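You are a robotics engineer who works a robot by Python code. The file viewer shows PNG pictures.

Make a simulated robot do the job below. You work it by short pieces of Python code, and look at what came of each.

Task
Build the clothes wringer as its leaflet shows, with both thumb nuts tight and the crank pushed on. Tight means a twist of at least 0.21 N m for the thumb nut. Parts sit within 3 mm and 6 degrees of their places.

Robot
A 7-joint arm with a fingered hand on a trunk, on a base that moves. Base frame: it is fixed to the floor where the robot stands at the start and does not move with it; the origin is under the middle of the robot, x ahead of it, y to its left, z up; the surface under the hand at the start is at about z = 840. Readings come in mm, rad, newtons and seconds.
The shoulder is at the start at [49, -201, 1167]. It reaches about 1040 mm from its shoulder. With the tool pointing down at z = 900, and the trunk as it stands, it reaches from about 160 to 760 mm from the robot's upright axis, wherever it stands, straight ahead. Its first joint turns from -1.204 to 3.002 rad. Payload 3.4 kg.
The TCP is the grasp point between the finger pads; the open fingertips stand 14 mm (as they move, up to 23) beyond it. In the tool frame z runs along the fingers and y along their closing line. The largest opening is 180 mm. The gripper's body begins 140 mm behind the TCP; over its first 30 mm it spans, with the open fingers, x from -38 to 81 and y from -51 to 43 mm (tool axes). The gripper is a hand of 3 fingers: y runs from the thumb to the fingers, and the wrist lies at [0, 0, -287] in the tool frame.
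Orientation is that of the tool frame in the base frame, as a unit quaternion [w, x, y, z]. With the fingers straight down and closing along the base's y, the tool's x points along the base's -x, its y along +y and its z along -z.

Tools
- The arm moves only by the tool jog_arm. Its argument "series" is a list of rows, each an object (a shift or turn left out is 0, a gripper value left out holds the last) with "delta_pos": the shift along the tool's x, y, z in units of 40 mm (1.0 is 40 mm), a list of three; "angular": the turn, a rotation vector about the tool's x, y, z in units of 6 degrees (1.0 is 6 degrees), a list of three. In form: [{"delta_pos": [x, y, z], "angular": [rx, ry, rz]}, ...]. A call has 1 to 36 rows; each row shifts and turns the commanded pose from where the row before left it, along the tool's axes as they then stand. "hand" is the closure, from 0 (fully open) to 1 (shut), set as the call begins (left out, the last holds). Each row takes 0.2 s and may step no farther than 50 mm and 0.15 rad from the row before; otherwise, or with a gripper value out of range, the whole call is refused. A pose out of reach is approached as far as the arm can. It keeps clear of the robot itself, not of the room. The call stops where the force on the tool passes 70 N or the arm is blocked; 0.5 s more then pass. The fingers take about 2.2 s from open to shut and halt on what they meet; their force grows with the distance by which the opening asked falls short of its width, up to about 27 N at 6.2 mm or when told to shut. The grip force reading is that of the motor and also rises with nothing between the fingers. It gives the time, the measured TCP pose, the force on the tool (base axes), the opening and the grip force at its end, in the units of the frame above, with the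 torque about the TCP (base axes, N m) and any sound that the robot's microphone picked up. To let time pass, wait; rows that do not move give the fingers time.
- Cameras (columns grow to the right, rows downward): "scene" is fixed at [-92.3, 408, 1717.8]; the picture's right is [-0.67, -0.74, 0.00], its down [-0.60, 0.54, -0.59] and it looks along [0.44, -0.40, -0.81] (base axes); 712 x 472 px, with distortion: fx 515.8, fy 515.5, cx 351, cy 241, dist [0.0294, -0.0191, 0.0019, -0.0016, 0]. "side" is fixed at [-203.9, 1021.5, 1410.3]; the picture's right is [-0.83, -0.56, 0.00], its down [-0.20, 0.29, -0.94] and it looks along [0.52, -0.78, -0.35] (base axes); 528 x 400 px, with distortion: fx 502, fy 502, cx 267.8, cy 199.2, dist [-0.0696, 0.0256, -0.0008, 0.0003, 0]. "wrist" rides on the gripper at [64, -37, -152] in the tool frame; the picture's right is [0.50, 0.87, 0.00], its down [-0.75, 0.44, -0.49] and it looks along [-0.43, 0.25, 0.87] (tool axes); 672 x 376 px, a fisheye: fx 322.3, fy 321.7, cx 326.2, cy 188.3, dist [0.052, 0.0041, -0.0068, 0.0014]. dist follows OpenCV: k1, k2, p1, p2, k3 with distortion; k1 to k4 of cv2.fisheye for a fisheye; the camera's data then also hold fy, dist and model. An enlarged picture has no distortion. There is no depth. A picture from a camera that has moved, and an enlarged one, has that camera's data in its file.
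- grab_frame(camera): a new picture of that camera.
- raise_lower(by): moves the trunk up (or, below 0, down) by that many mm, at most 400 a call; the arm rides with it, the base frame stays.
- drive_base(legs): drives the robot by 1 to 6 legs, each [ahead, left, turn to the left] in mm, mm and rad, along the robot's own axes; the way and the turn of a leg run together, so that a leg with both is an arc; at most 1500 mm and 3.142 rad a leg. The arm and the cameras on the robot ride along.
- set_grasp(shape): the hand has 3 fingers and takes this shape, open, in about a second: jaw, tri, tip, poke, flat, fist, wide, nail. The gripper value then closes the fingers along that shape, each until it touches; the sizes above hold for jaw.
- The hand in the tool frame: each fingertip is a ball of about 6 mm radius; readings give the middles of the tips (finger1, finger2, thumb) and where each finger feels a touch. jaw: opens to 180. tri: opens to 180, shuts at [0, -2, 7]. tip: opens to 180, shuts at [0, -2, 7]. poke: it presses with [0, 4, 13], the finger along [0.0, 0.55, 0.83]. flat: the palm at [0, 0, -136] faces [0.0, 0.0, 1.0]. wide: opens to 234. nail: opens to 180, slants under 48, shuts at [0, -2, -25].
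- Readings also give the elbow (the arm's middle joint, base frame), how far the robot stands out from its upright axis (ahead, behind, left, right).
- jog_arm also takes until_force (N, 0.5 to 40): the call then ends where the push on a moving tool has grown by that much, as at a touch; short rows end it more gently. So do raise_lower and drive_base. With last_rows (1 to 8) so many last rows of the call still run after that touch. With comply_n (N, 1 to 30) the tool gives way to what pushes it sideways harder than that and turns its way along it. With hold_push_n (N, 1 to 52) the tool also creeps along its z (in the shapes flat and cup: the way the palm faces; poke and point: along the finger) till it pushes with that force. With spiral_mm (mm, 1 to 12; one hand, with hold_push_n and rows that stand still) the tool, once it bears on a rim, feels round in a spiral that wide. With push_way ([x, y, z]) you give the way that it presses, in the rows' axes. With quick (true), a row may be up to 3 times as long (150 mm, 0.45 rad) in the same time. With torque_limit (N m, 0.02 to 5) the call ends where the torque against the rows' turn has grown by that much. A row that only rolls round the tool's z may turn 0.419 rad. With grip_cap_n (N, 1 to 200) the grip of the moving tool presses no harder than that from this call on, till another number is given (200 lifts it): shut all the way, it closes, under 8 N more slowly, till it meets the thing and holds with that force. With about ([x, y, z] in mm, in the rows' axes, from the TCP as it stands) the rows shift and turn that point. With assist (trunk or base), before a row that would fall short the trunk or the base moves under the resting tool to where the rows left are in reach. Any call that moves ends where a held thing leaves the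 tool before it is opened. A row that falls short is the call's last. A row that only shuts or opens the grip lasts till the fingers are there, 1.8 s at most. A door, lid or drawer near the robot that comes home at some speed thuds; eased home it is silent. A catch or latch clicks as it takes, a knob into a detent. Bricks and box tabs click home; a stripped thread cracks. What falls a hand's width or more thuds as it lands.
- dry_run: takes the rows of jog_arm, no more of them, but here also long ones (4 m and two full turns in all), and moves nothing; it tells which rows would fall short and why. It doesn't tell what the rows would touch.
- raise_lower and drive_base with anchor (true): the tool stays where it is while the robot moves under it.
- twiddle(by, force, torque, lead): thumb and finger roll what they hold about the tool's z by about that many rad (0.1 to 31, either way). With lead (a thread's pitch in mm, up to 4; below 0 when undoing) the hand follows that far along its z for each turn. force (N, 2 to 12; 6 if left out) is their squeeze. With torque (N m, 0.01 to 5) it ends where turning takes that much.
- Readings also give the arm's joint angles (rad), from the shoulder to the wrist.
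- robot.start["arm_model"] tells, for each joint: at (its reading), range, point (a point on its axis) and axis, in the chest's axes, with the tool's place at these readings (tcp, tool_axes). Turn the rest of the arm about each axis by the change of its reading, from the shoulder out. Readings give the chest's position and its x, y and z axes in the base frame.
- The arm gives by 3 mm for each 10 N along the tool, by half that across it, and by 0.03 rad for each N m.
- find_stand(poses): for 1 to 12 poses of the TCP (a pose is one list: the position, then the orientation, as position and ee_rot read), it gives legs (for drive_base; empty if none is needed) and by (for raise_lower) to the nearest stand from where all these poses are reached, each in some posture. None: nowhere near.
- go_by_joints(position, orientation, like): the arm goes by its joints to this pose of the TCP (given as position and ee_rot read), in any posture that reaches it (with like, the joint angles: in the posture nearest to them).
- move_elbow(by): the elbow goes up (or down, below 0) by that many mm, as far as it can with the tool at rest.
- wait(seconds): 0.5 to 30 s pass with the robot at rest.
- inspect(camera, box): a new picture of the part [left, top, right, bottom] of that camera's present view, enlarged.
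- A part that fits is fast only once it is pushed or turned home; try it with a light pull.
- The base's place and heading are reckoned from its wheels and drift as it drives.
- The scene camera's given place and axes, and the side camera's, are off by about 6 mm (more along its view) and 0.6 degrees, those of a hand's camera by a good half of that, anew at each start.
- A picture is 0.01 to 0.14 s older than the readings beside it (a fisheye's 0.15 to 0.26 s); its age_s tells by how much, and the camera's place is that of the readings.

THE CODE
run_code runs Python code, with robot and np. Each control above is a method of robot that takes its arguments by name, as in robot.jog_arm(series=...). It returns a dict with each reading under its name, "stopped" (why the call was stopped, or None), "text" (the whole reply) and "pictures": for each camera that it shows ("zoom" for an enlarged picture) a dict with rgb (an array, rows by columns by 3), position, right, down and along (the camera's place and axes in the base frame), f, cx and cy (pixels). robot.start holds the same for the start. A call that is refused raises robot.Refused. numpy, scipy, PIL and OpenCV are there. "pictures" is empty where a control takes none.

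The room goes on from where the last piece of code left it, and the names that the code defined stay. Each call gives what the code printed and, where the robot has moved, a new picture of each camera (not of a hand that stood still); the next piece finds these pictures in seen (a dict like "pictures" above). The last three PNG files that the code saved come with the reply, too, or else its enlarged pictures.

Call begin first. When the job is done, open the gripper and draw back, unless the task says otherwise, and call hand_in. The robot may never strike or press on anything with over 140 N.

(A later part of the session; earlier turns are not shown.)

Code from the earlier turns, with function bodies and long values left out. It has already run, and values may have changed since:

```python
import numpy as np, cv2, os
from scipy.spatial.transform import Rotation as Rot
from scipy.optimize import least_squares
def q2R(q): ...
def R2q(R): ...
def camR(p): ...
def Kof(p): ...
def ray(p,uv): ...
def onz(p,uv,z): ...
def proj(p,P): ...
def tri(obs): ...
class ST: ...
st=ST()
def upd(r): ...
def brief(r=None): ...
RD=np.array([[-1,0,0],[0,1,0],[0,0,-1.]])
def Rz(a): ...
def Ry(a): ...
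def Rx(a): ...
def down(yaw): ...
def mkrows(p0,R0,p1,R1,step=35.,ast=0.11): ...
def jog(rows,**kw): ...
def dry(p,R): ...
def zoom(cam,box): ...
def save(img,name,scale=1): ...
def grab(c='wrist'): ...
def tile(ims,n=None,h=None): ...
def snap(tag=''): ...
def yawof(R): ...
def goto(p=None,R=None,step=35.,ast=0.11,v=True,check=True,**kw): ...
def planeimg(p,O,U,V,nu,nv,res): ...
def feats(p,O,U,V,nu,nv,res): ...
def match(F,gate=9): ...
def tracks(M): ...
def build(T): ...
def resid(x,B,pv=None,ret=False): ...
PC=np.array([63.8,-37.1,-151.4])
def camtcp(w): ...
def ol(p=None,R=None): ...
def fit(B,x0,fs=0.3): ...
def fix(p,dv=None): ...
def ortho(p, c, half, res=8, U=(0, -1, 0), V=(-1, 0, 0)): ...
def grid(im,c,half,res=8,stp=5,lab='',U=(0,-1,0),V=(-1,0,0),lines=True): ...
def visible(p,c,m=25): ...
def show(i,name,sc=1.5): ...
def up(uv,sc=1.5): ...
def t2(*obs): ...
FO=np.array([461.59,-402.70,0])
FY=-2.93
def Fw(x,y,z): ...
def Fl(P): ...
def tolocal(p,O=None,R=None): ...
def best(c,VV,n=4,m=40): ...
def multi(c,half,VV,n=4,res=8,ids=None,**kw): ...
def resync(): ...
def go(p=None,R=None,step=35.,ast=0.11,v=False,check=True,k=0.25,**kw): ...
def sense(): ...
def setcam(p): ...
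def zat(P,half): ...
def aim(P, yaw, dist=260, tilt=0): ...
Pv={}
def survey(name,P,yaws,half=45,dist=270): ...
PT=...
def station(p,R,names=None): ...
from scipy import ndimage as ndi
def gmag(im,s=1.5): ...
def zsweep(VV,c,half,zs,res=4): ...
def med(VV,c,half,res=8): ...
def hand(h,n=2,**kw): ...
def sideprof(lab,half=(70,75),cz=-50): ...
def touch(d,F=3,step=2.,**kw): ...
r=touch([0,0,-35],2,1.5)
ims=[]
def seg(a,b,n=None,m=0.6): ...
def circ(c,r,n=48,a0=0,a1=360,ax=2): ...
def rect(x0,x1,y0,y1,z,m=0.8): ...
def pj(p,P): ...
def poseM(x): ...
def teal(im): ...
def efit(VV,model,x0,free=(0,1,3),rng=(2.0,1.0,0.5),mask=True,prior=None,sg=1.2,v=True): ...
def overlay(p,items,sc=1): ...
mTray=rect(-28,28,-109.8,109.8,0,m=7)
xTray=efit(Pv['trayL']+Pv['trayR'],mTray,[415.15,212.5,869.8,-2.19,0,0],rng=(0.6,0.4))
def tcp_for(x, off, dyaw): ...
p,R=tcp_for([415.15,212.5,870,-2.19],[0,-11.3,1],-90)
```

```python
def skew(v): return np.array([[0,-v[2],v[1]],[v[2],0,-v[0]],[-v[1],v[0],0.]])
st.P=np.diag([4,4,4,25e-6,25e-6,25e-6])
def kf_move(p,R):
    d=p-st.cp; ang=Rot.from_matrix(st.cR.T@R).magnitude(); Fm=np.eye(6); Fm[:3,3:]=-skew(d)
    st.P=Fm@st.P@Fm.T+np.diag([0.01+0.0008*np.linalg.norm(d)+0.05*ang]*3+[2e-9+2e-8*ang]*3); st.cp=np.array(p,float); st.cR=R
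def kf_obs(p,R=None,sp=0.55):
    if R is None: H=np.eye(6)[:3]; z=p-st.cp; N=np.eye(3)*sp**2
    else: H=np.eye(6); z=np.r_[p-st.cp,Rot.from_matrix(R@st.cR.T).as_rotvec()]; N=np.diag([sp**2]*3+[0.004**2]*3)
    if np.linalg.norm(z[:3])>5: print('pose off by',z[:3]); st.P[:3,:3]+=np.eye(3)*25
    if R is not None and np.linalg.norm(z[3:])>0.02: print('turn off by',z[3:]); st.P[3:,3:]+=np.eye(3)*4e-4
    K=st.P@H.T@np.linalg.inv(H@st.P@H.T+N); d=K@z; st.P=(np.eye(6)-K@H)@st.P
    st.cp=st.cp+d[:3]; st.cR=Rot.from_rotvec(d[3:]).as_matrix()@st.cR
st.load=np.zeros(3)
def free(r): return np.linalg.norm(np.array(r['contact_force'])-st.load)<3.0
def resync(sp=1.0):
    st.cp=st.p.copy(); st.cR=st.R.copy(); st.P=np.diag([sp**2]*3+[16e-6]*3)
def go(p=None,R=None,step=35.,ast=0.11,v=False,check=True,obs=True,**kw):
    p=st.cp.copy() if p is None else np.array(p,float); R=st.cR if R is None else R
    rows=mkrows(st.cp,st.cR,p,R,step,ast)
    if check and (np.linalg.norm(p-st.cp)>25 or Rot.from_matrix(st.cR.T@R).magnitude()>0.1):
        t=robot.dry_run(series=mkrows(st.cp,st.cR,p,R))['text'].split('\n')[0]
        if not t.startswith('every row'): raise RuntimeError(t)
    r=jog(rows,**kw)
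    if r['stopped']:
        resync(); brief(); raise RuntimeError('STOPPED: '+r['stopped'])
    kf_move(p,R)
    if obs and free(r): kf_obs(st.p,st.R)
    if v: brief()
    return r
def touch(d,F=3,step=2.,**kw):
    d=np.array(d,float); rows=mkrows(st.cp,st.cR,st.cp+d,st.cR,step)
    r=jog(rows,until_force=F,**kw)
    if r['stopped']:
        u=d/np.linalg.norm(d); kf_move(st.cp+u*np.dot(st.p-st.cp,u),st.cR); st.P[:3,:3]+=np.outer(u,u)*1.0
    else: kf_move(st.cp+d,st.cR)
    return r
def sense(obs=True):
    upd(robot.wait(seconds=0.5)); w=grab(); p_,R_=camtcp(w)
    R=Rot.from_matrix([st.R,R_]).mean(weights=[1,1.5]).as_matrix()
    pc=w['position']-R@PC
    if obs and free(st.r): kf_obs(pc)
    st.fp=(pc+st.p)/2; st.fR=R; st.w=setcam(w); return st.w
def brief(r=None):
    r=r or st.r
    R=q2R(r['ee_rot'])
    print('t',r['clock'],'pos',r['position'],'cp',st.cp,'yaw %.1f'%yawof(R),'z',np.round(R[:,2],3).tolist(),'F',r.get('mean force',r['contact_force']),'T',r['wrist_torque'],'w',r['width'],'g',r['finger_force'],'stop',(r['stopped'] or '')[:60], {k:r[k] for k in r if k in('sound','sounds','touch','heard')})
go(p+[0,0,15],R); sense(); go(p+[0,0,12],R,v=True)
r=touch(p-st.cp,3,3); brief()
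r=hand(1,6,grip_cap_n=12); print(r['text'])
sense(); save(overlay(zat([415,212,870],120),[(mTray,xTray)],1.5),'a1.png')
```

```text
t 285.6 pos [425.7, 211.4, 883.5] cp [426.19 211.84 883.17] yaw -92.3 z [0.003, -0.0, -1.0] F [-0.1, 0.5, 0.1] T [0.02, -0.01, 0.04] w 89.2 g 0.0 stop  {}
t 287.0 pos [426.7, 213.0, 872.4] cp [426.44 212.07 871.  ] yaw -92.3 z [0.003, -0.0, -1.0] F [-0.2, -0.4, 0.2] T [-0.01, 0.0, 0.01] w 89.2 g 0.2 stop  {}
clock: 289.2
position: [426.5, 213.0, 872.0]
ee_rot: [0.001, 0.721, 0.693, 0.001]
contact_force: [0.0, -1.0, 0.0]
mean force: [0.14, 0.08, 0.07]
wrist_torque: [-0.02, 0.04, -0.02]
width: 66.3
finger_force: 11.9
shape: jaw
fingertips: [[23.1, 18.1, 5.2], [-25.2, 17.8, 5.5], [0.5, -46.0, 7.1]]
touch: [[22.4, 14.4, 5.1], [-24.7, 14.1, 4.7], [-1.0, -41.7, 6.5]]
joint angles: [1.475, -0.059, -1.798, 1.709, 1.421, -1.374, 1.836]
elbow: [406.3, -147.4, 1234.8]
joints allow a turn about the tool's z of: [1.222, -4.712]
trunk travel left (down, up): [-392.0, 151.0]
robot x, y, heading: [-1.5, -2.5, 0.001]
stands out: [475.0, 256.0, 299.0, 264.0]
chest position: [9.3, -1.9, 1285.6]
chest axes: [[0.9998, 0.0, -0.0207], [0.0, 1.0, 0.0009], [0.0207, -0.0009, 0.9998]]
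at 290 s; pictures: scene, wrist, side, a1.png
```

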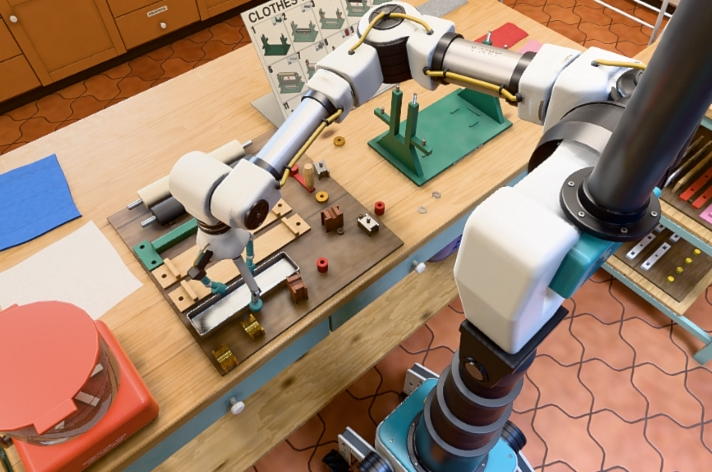

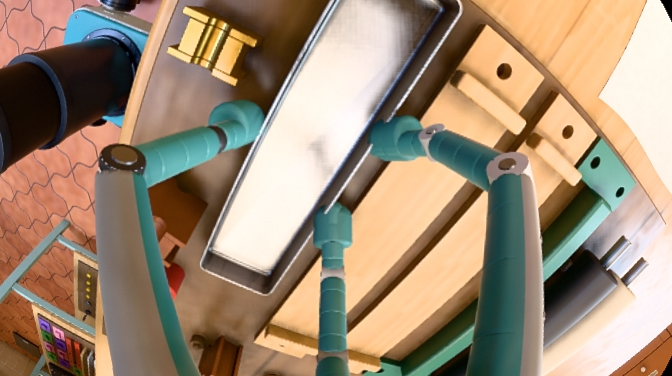

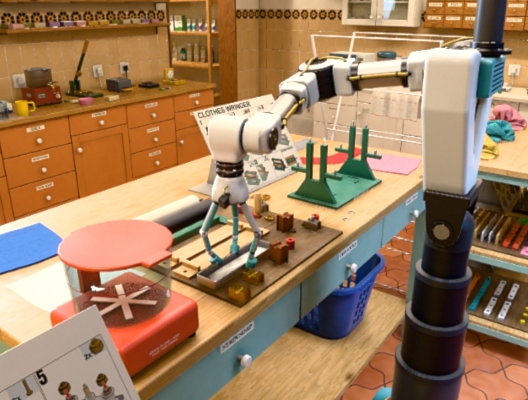

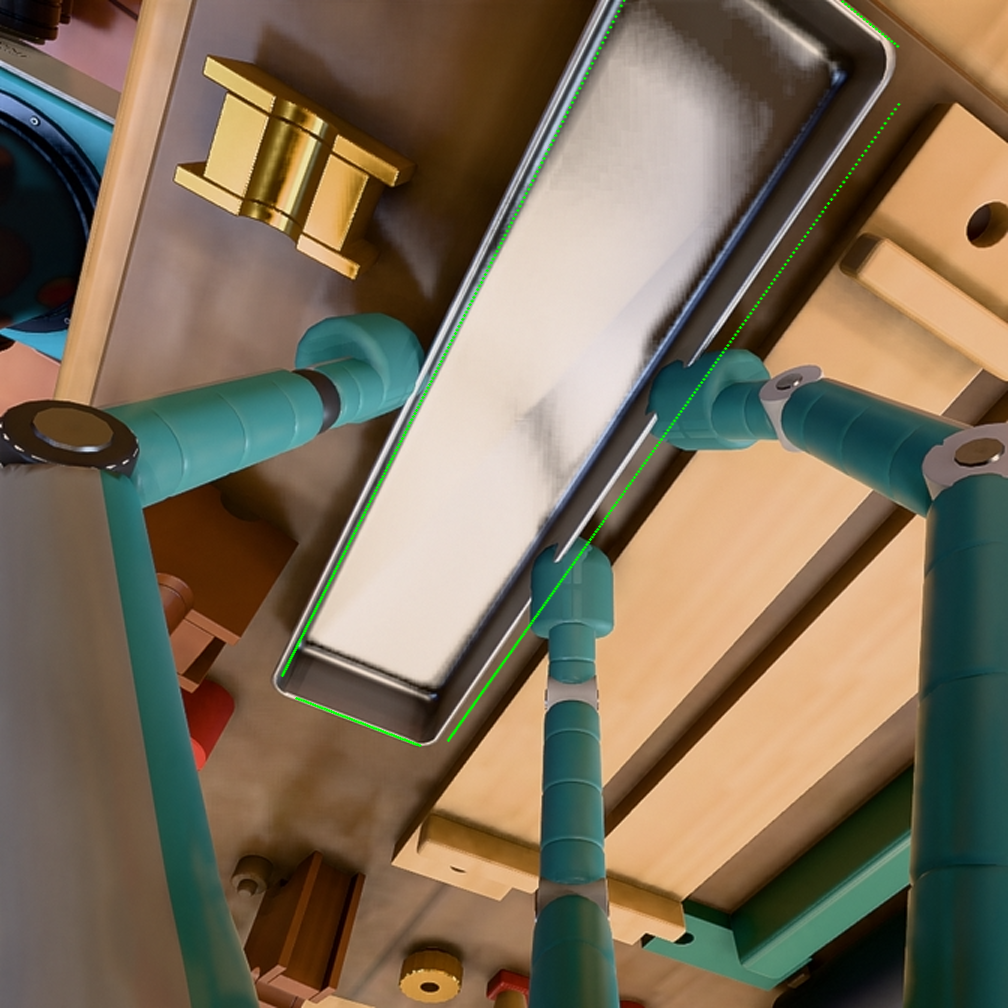

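```python
def inH(p): return tolocal(p,p['tp'],p['tR']@RD.T)
def HR(R=None): return (st.cR if R is None else R)@RD.T
def M2x(t,R):
    a=Rot.from_matrix(R).as_euler('ZXY',degrees=True); return np.r_[t,a]
def toH(x,tp=None,tR=None):
    tp=st.fp if tp is None else tp; H=HR(st.fR if tR is None else tR); t,R=poseM(x); return M2x(H.T@(t-tp),H.T@R)
def toW(xh,tp=None,tR=None):
    tp=st.fp if tp is None else tp; H=HR(st.fR if tR is None else tR); t,R=poseM(xh); return M2x(tp+H@t,H@R)
def tcp_to(xh,xw):
    th,Rh=poseM(xh); tw,Rw=poseM(xw); H=Rw@Rh.T; return tw-H@th,H@RD
def zH(P,half): return zat(st.fp+HR(st.fR)@np.array(P,float),half)
xh=toH(xTray); xh[1]-=2.8; print(xh)
def trayviews():
    return [inH(zH([s_*85,-14,0],45)) for s_ in (-1,1)]+[inH(zH([0,-14,0],50))]
VV=trayviews()
mTray2=rect(-27.4,27.4,-109.2,109.2,0,m=7)
xh0=efit(VV,mTray,xh,rng=(1.,0.6,0.4))
go(st.cp+[0,0,15],step=8); go(st.cp+[0,0,60],step=20,v=True); sense(); brief()
VV=trayviews(); xh=efit(VV,mTray,xh0,free=range(6),rng=(1.,0.6,0.4),prior=[2,2,.5,2,2,2])
save(tile([overlay(p,[(mTray,xh)]) for p in VV],3,600),'a1.png')
```

```text
[  1.07 -14.17  -2.02  89.86  -0.01   0.15]
fit [  1.79 -14.54  -2.02  90.51  -0.01   0.15] n 567 med 0.09 in 0.72
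t 291.8 pos [424.8, 211.9, 946.2] cp [425.97 212.07 946.19] yaw -92.3 z [0.003, -0.0, -1.0] F [0.5, 0.7, -1.2] T [0.03, 0.01, 0.0] w 66.1 g 12.1 stop  {'touch': [[24.0, 11.8, 5.5], [-26.4, 11.9, 6.1], [0.1, -44.1, 6.8]]}
t 292.3 pos [424.5, 212.3, 946.2] cp [425.59 212.03 946.36] yaw -92.3 z [0.003, -0.0, -1.0] F [0.0, -0.05, -1.43] T [0.01, 0.02, -0.01] w 66.1 g 11.8 stop  {'touch': [[23.8, 12.0, 7.0], [-26.0, 12.4, 6.0], [-0.2, -43.8, 6.6]]}
fit [  6.02 -14.78  -4.49  90.21   0.31   0.37] n 588 med 0.02 in 0.97
at 292 s; pictures: scene, wrist, side, a1.png
```

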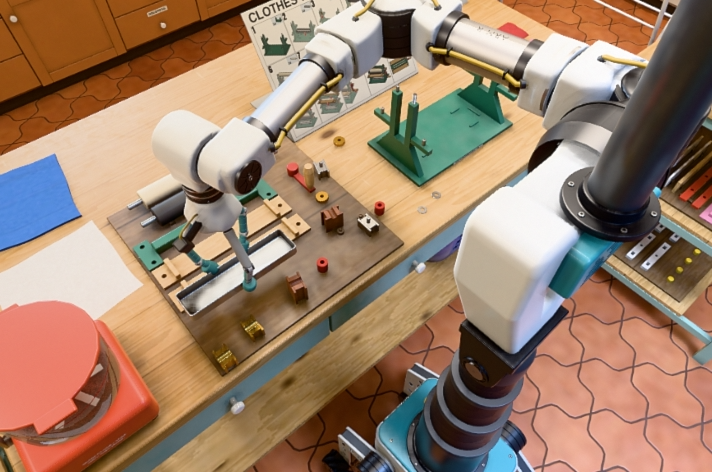

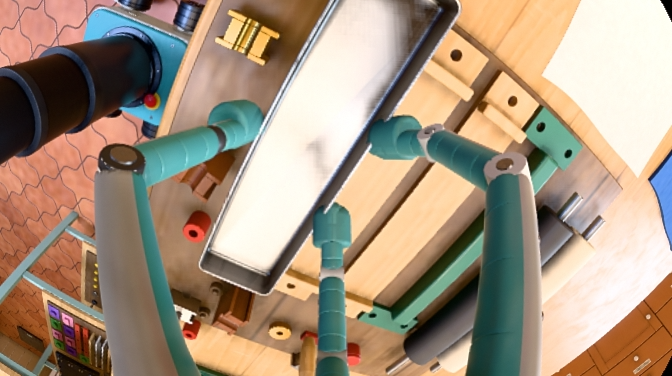

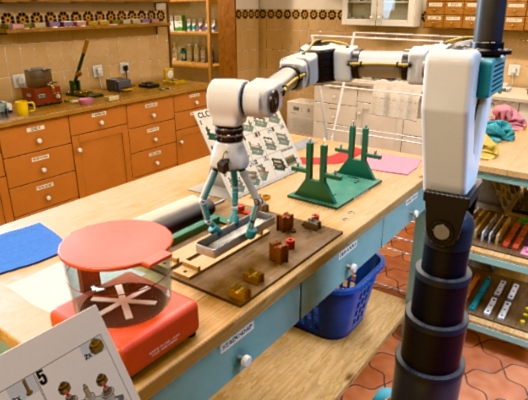

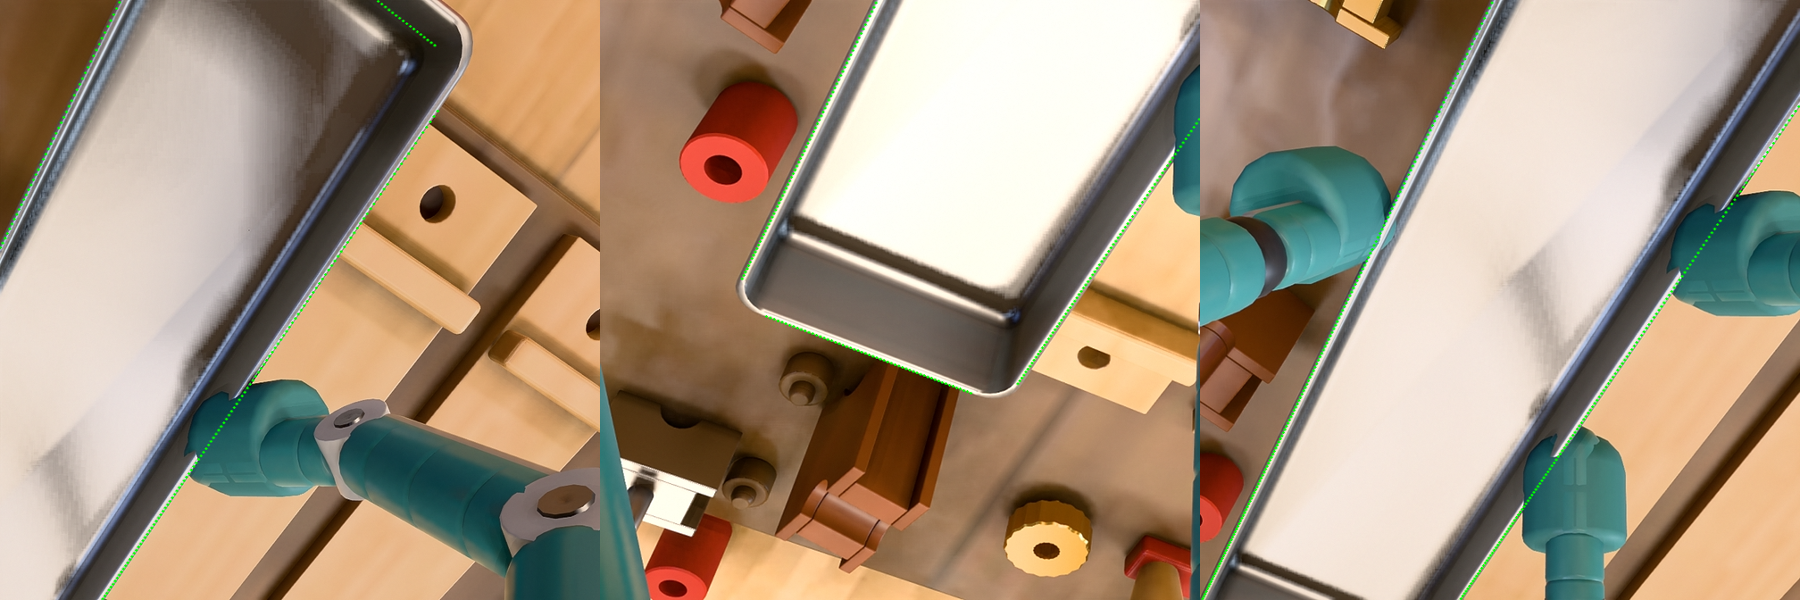

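```python
mTray=rect(-27.6,27.6,-109.5,109.5,0,m=7)
xh=efit(VV,mTray,[1.2,-14.5,-2,90.3,0,0],rng=(1.,0.6,0.4))
save(tile([overlay(p,[(mTray,xh)]) for p in VV],3,600),'a1.png')
st.load=np.array([0,0,-1.3])
tgt=np.r_[Fw(0,0,851.6+22.4),FY,0,0]
p,R=tcp_to(xh,tgt); print(p,yawof(R),R[:,2])
go([430,212,1130]); go([p[0],p[1],1130],R); go([p[0],p[1],1000],R); go(p+[0,0,14],R,v=True); sense()
VV=trayviews(); xh=efit(VV,mTray,xh,rng=(0.6,0.4))
mRibs=np.vstack([rect(sx*29.3,sx*34.8,sy*65,sy*94.6,855.3,m=2) for sx in(-1,1) for sy in(-1,1)]+[rect(-20,20,sy*111.2,sy*116.7,855.3,m=2) for sy in(-1,1)])
xF=np.r_[FO,FY,0,0]
save(tile([overlay(p_,[(mTray,xh),(mRibs,toH(xF))]) for p_ in VV],3,600),'a2.png')
print(toW(xh),tgt)
```

```text
fit [  1.13 -15.17  -2.    90.2    0.     0.  ] n 576 med 0.05 in 0.98
[ 476.8 -402.4  876. ] -93.12876070832262 [ 0.  0. -1.]
t 301.3 pos [473.7, -401.9, 890.1] cp [ 475.21 -402.17  890.04] yaw -93.2 z [-0.006, 0.0, -1.0] F [0.6, 0.4, -0.7] T [0.0, -0.02, -0.01] w 66.3 g 11.7 stop  {'touch': [[23.7, 13.0, 5.7], [-27.2, 11.4, 6.7], [0.8, -42.5, 6.8]]}
fit [  2.15 -15.28  -2.    90.05   0.     0.  ] n 572 med 0.09 in 0.74
[ 458.78 -403.3   888.62   -3.16   -0.14    0.31] [ 461.59 -402.7   874.     -2.93    0.      0.  ]
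at 302 s; pictures: scene, wrist, side, a1.png, a2.png
```

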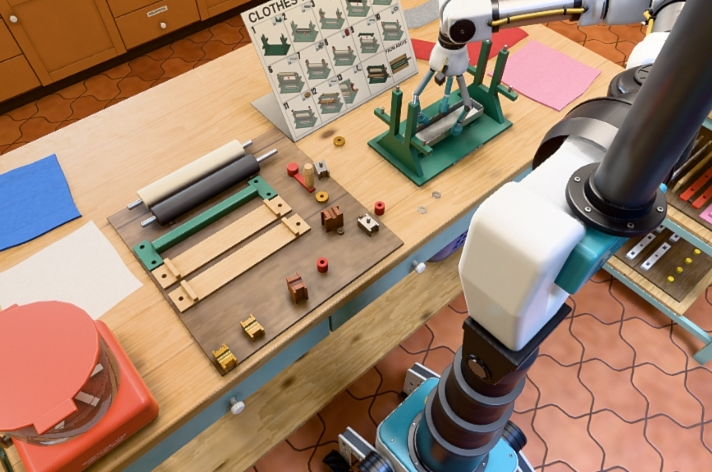

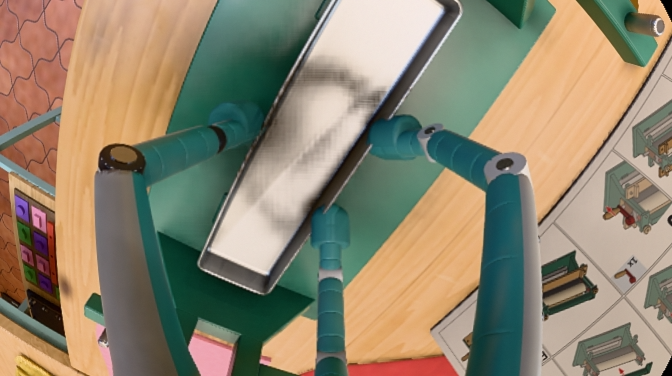

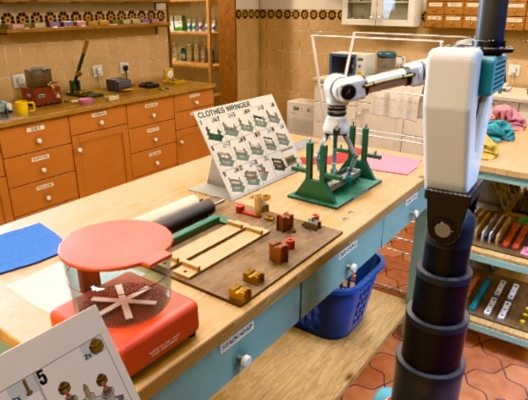

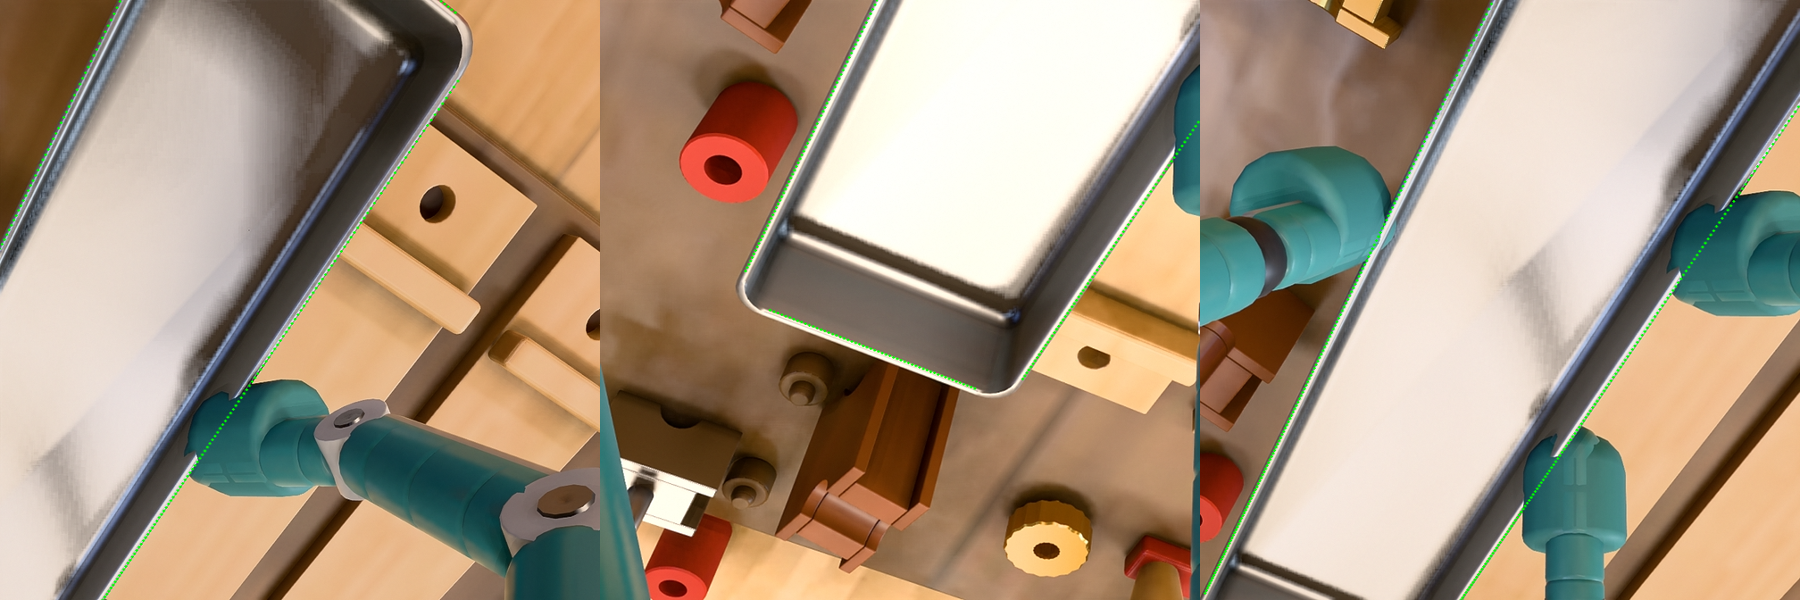

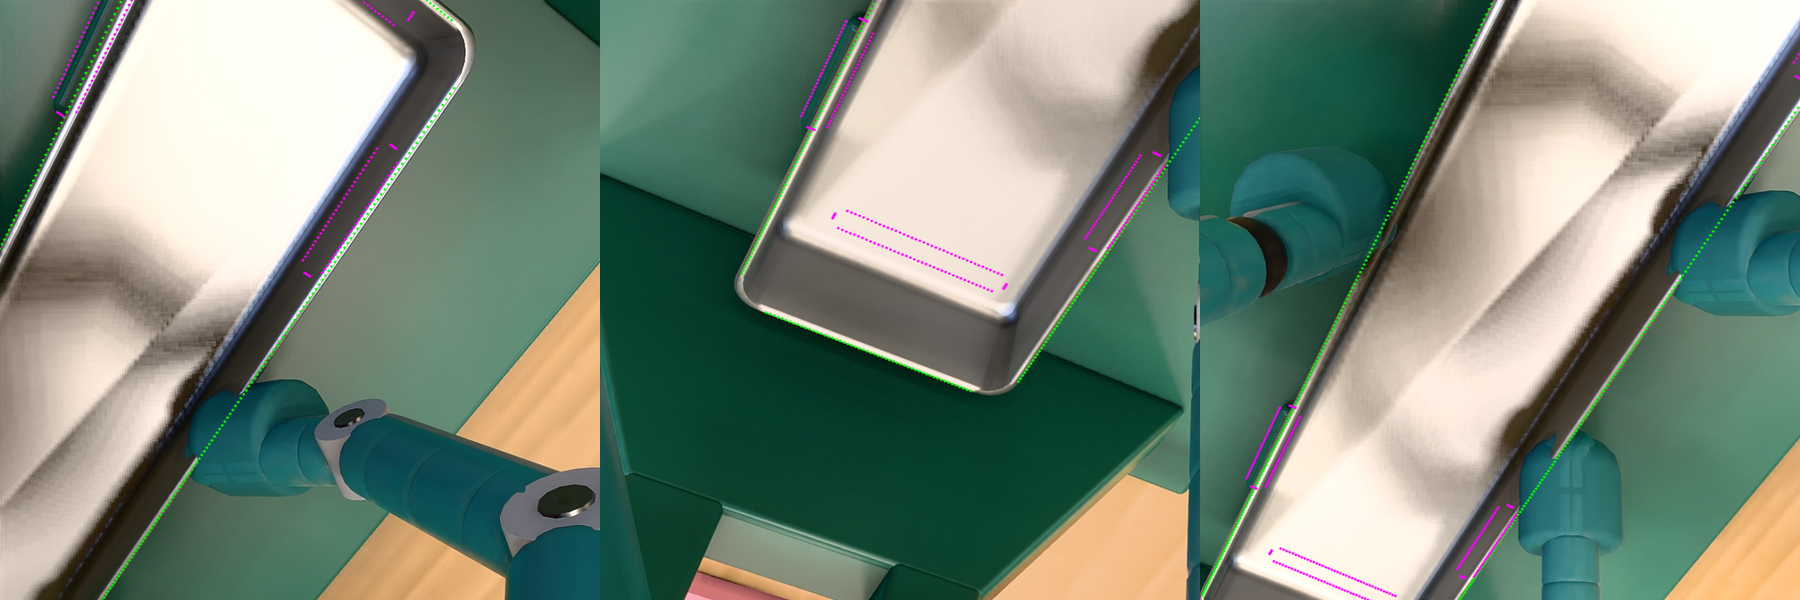

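```python
def kf_move(p,R):
    d=p-st.cp; ang=Rot.from_matrix(st.cR.T@R).magnitude(); Fm=np.eye(6); Fm[:3,3:]=-skew(d)
    st.P=Fm@st.P@Fm.T+np.diag([0.02+0.005*np.linalg.norm(d)+0.3*ang]*3+[1e-8+1e-8*np.linalg.norm(d)+2e-6*ang]*3); st.cp=np.array(p,float); st.cR=R
st.P[:3,:3]+=np.eye(3)*2; st.P[3:,3:]+=np.eye(3)*4e-6; kf_obs(st.fp,st.fR,0.4)
xh=np.array([1.6,-15.1,-2,90.15,0,0])
p,R=tcp_to(xh,tgt)
for dz in (12,10,8):
    go(p+[0,0,dz],R); sense(); print(st.fp-p,st.cp-p,Rot.from_matrix(st.fR@R.T).as_rotvec()*57.3)
go(p+[0,0,7],R)
r=touch([0,0,-10],2.5,1.0); brief(); sense(); brief(); print(st.fp-p)
save(tile([zoom('scene',[385,95,485,175])['rgb'],zoom('side',[305,150,375,205])['rgb']],2,500),'a1.png')
```

```text
[ 0.74 -0.69 11.04] [ 0.38 -0.38 11.47] [-0.1   0.25 -0.07]
[-0.18  0.59 10.5 ] [-0.06  0.25 10.23] [-0.05  0.28 -0.04]
[-0.03 -0.1   7.73] [-0.01 -0.1   7.87] [ 0.34 -0.08 -0.07]
t 307.8 pos [478.2, -400.7, 878.1] cp [ 476.72 -402.02  878.1 ] yaw -93.2 z [0.0, 0.006, -1.0] F [0.2, 1.2, 0.3] T [0.01, -0.05, -0.01] w 67.0 g 11.8 stop stopped in row 9: the force on the tool changed by as much a {'touch': [[24.1, 13.2, 6.5], [-27.1, 12.3, 6.2], [0.3, -43.8, 7.0]]}
t 308.3 pos [477.8, -400.5, 878.3] cp [ 476.99 -401.82  877.16] yaw -93.2 z [0.0, 0.008, -1.0] F [0.22, -0.05, -0.86] T [0.04, -0.03, 0.01] w 67.0 g 12.9 stop  {'touch': [[24.1, 13.5, 5.6], [-27.7, 12.6, 6.4], [-0.5, -43.5, 6.5]]}
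[1.02 1.03 1.6 ]
at 308 s; pictures: scene, wrist, side, a1.png
```

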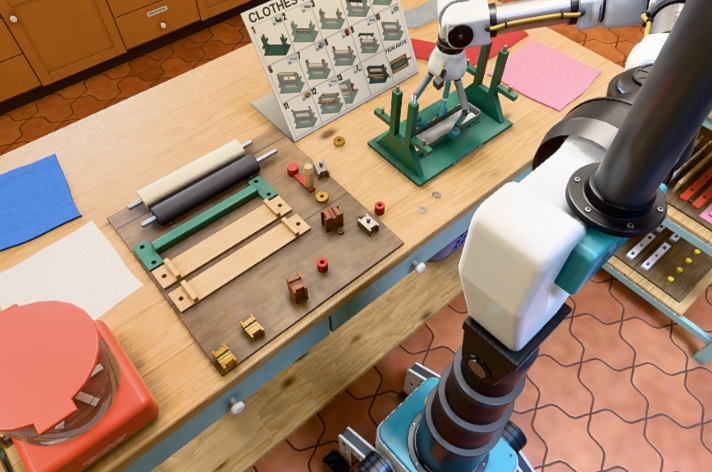

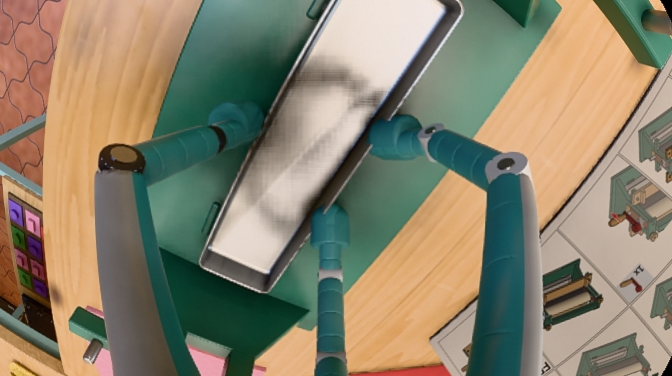

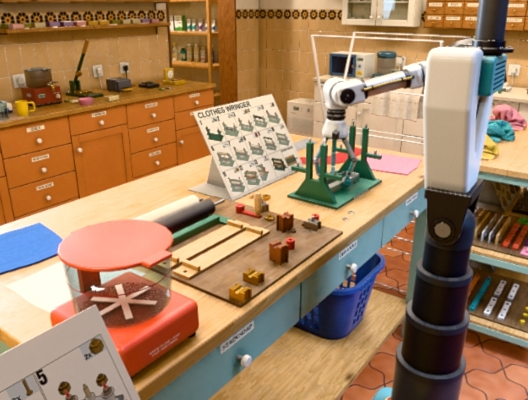

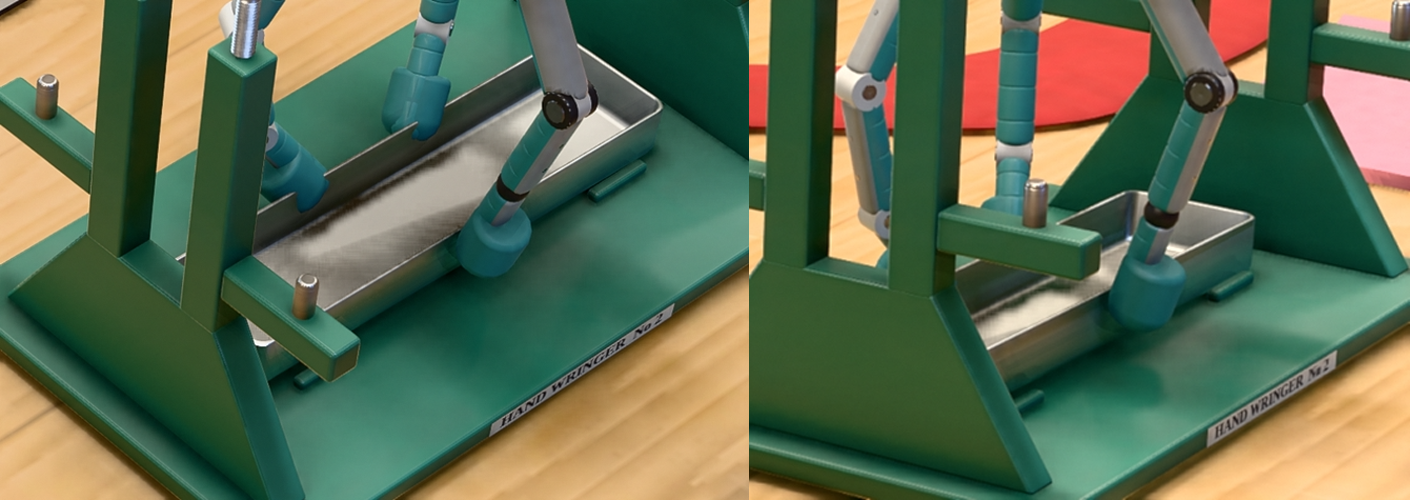

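```python
VV=trayviews(); x6=efit(VV,mTray,xh,free=range(6),rng=(1.5,0.6,0.4),prior=[1,1,.3,1,2,2]); print(Fl(toW(x6)[:3]),toW(x6))
upd(robot.jog_arm(series=mkrows(st.cp,st.cR,st.cp+[0,0,2.5],st.cR))); kf_move(st.cp+[0,0,2.5],st.cR)
go(st.cp+[-0.8,-1.0,0]); sense(); print(st.fp-p,Rot.from_matrix(st.fR@R.T).as_rotvec()*57.3)
r=touch([0,0,-7],3,1.0); brief(); sense(); brief(); print(st.fp-p)
VV=trayviews(); x6=efit(VV,mTray,xh,free=range(6),rng=(1.5,0.6,0.4),prior=[1,1,.3,1,2,2]); print(Fl(toW(x6)[:3]),toW(x6))
```

```text
fit [  3.07 -15.02  -4.45  89.87  -0.04   0.25] n 598 med 0.05 in 0.90
[  1.03  -0.32 873.13] [ 462.61 -403.08  873.13   -3.34    0.41    0.25]
[ 0.23 -0.76  3.41] [ 0.35 -0.03 -0.11]
t 311.9 pos [477.3, -402.7, 877.6] cp [ 476.57 -402.7   877.6 ] yaw -93.1 z [-0.001, 0.007, -1.0] F [0.9, 0.0, -0.1] T [-0.02, -0.02, 0.03] w 67.1 g 12.3 stop stopped in row 7: the force on the tool changed by as much a {'touch': [[23.7, 12.1, 6.2], [-27.2, 11.9, 5.5], [-0.2, -43.1, 7.3]]}
t 312.5 pos [477.4, -402.8, 877.6] cp [ 476.53 -402.78  874.53] yaw -93.1 z [-0.001, 0.007, -1.0] F [-0.03, 0.18, -0.23] T [-0.03, -0.03, 0.03] w 67.1 g 11.4 stop  {'touch': [[23.5, 13.5, 5.3], [-26.1, 12.1, 5.8], [0.1, -42.4, 7.4]]}
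[ 0.15 -0.99 -0.34]
fit [  2.82 -15.    -4.38  89.95  -1.25   0.18] n 597 med 0.05 in 0.90
[  0.29  -2.18 871.27] [ 461.77 -404.89  871.27   -3.14   -0.91    0.2 ]
at 312 s; pictures: scene, wrist, side, 609_zoom.png, 610_zoom.png, 611_zoom.png
```

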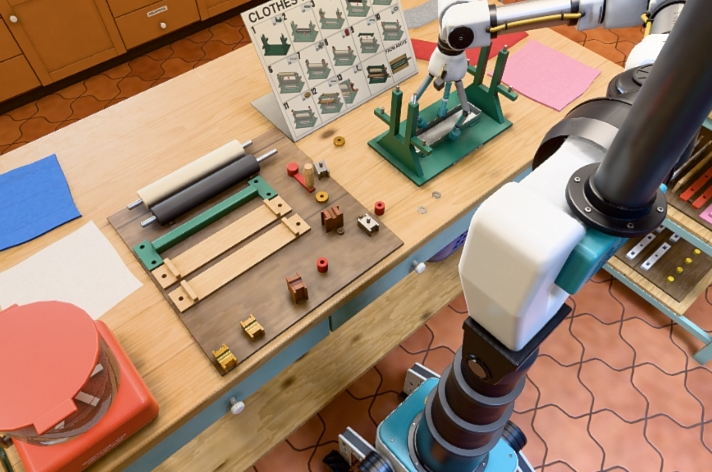

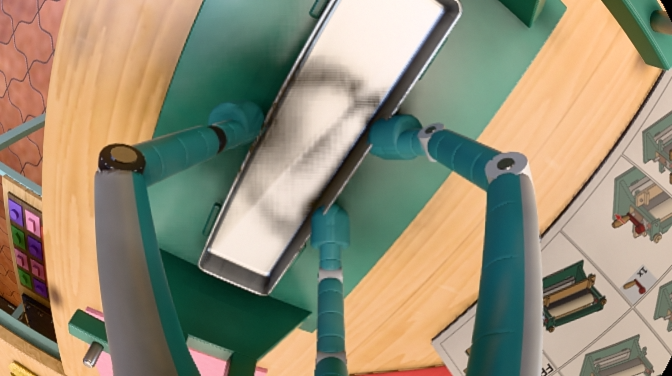

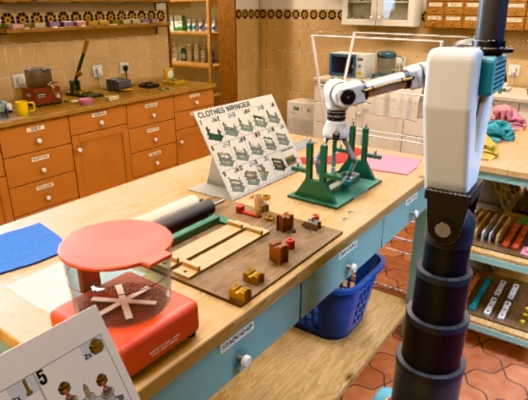

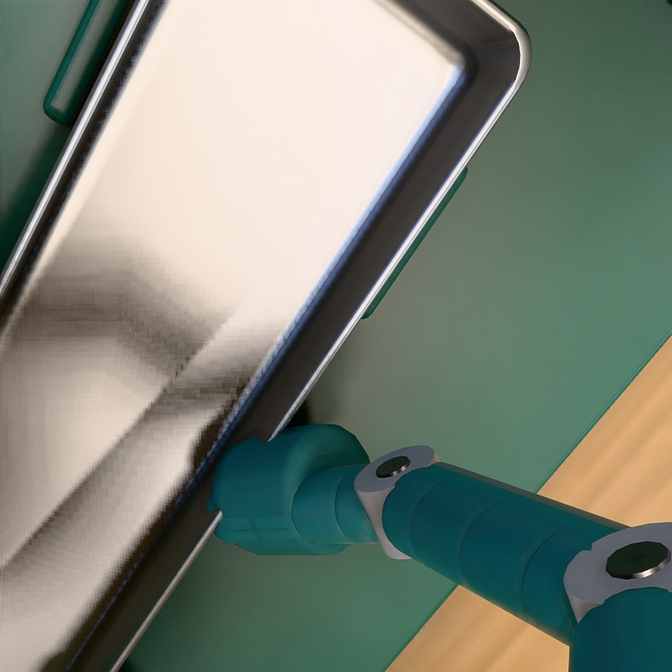

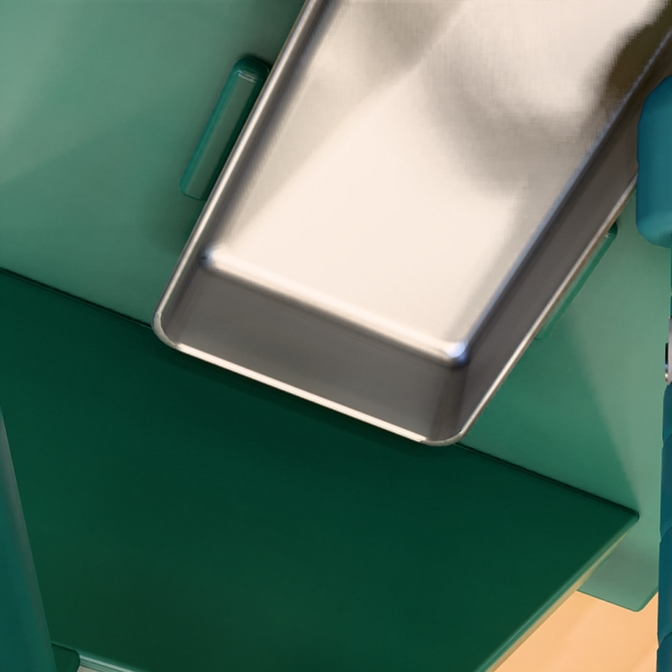

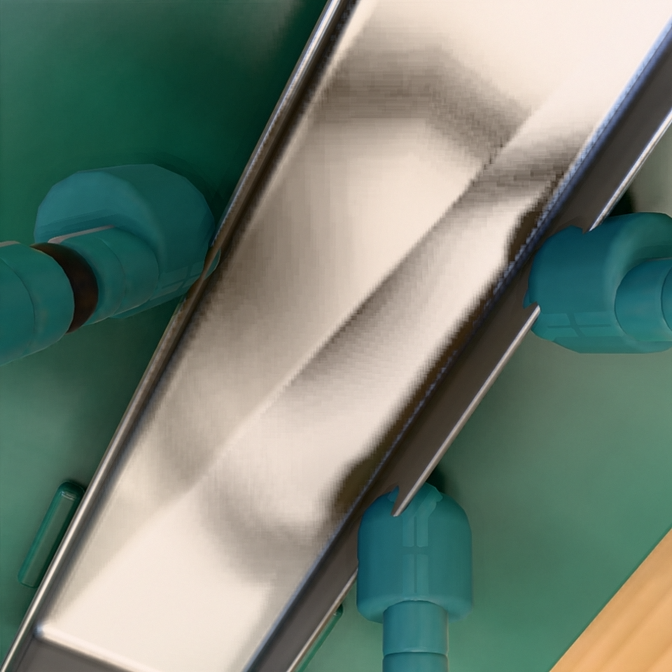

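```python
def rel(d,n=1,**kw):
    d=np.array(d,float); rows=[{'delta_pos':[float(a) for a in st.cR.T@d/n/40]}]*n
    r=jog(rows,**kw); kf_move(st.cp+d,st.cR); return r
rel([0,1.2,0],3); brief()
r=touch([0,0,-4],4,0.7); brief(); sense(); brief(); print(st.fp-p)
VV=trayviews(); x6=efit(VV,mTray,xh,free=range(6),rng=(1.5,0.6,0.4),prior=[1,1,.1,1,2,2]); print(Fl(toW(x6)[:3]),toW(x6))
save(tile([zoom('scene',[385,95,485,175])['rgb'],zoom('side',[305,150,375,205])['rgb']],2,500),'a1.png')
```

```text
t 313.4 pos [477.5, -401.6, 875.6] cp [ 476.53 -401.58  874.53] yaw -93.2 z [0.0, 0.006, -1.0] F [-0.2, -1.2, -0.6] T [-0.02, -0.01, 0.04] w 67.1 g 12.2 stop  {'touch': [[23.9, 13.7, 6.5], [-26.6, 11.9, 6.5], [0.6, -44.1, 7.0]]}
t 315.0 pos [477.3, -401.7, 875.5] cp [ 476.53 -401.58  875.5 ] yaw -93.1 z [0.002, 0.007, -1.0] F [-0.2, 0.1, -0.2] T [-0.04, -0.02, 0.0] w 67.2 g 12.5 stop stopped in row 5: the force on the tool changed by as much a {'touch': [[24.2, 12.8, 6.0], [-27.2, 12.0, 5.6], [-0.3, -43.3, 6.4]]}
t 315.5 pos [477.3, -401.7, 875.5] cp [ 476.67 -401.56  876.31] yaw -93.1 z [0.002, 0.007, -1.0] F [0.06, -0.41, 0.22] T [-0.04, -0.03, 0.0] w 67.2 g 12.3 stop  {'touch': [[24.2, 12.3, 5.8], [-27.1, 12.2, 6.0], [0.1, -42.6, 6.3]]}
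[0.39 0.3  0.  ]
fit [  2.92 -15.02  -4.34  89.87  -1.26   0.03] n 595 med 0.05 in 0.90
[  0.46  -0.96 871.62] [ 462.   -403.68  871.62   -3.28   -0.95   -0.04]
at 316 s; pictures: scene, wrist, side, a1.png
```

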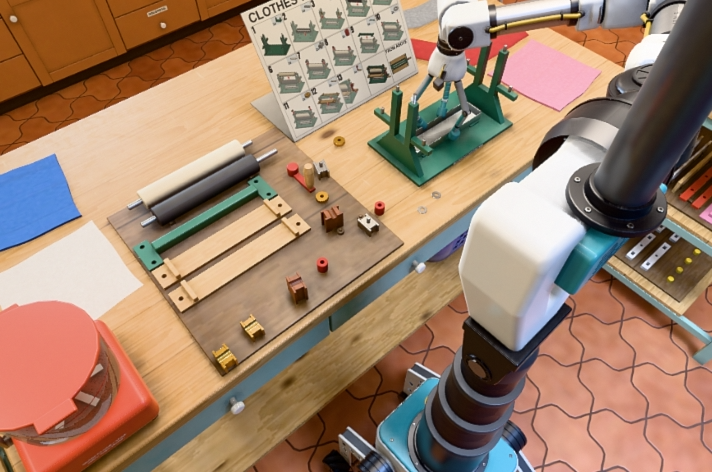

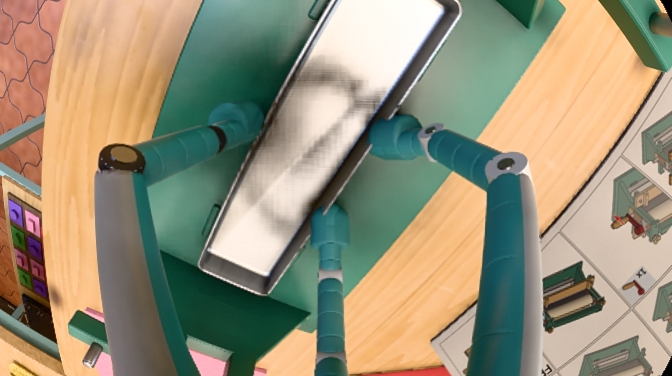

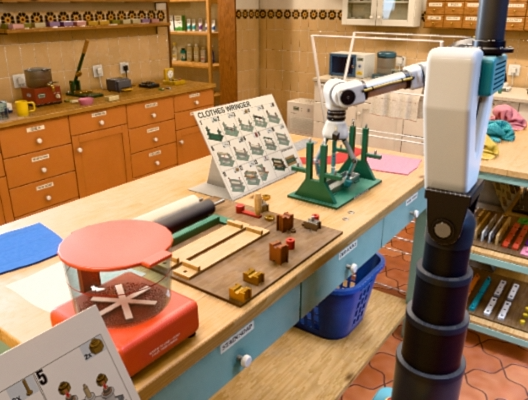

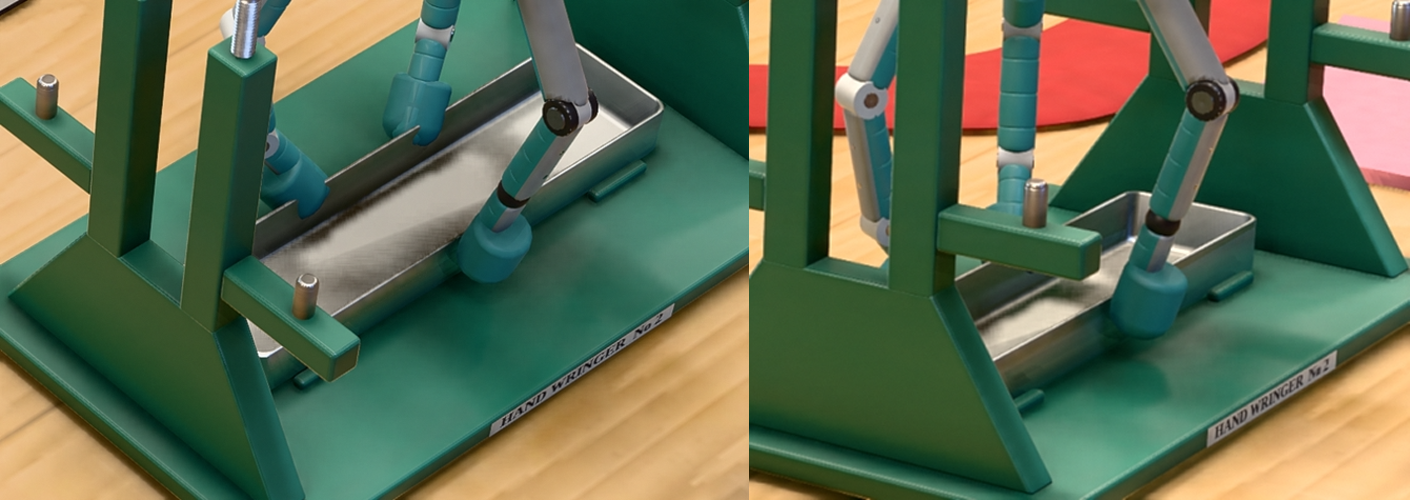

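```python
hand(0.5,6); st.load=np.zeros(3); brief()
go(st.cp+[0,0,30],step=15); go(st.cp+[0,0,170]); hand(0.2,4)
TV=[]
for y in (-90,-30):
    go([470,-402,1075],down(y)); sense()
    for s_ in(-1,1):
        TV.append(zat(Fw(0,s_*90,865),50))
go([470,-402,1075],down(40)); sense()
for s_ in(-1,1): TV.append(zat(Fw(0,s_*90,865),50))
x=efit(TV,mTray,tgt,free=range(6),rng=(2,1,0.5)); print(Fl(x[:3]))
save(tile([overlay(p_,[(mTray,tgt),(mRibs,xF)]) for p_ in TV],3,550),'a1.png')
```

```text
t 317.7 pos [475.8, -402.4, 874.6] cp [ 476.67 -401.56  876.31] yaw -93.2 z [0.0, 0.008, -1.0] F [0.21, -0.02, -0.04] T [0.0, 0.06, 0.02] w 90.5 g 0.0 stop  {}
fit [ 461.14 -402.47  872.     -2.95    0.12    4.73] n 1230 med 0.08 in 0.78
[ -0.47   0.21 872.  ]
at 329 s; pictures: scene, wrist, side, a1.png
```

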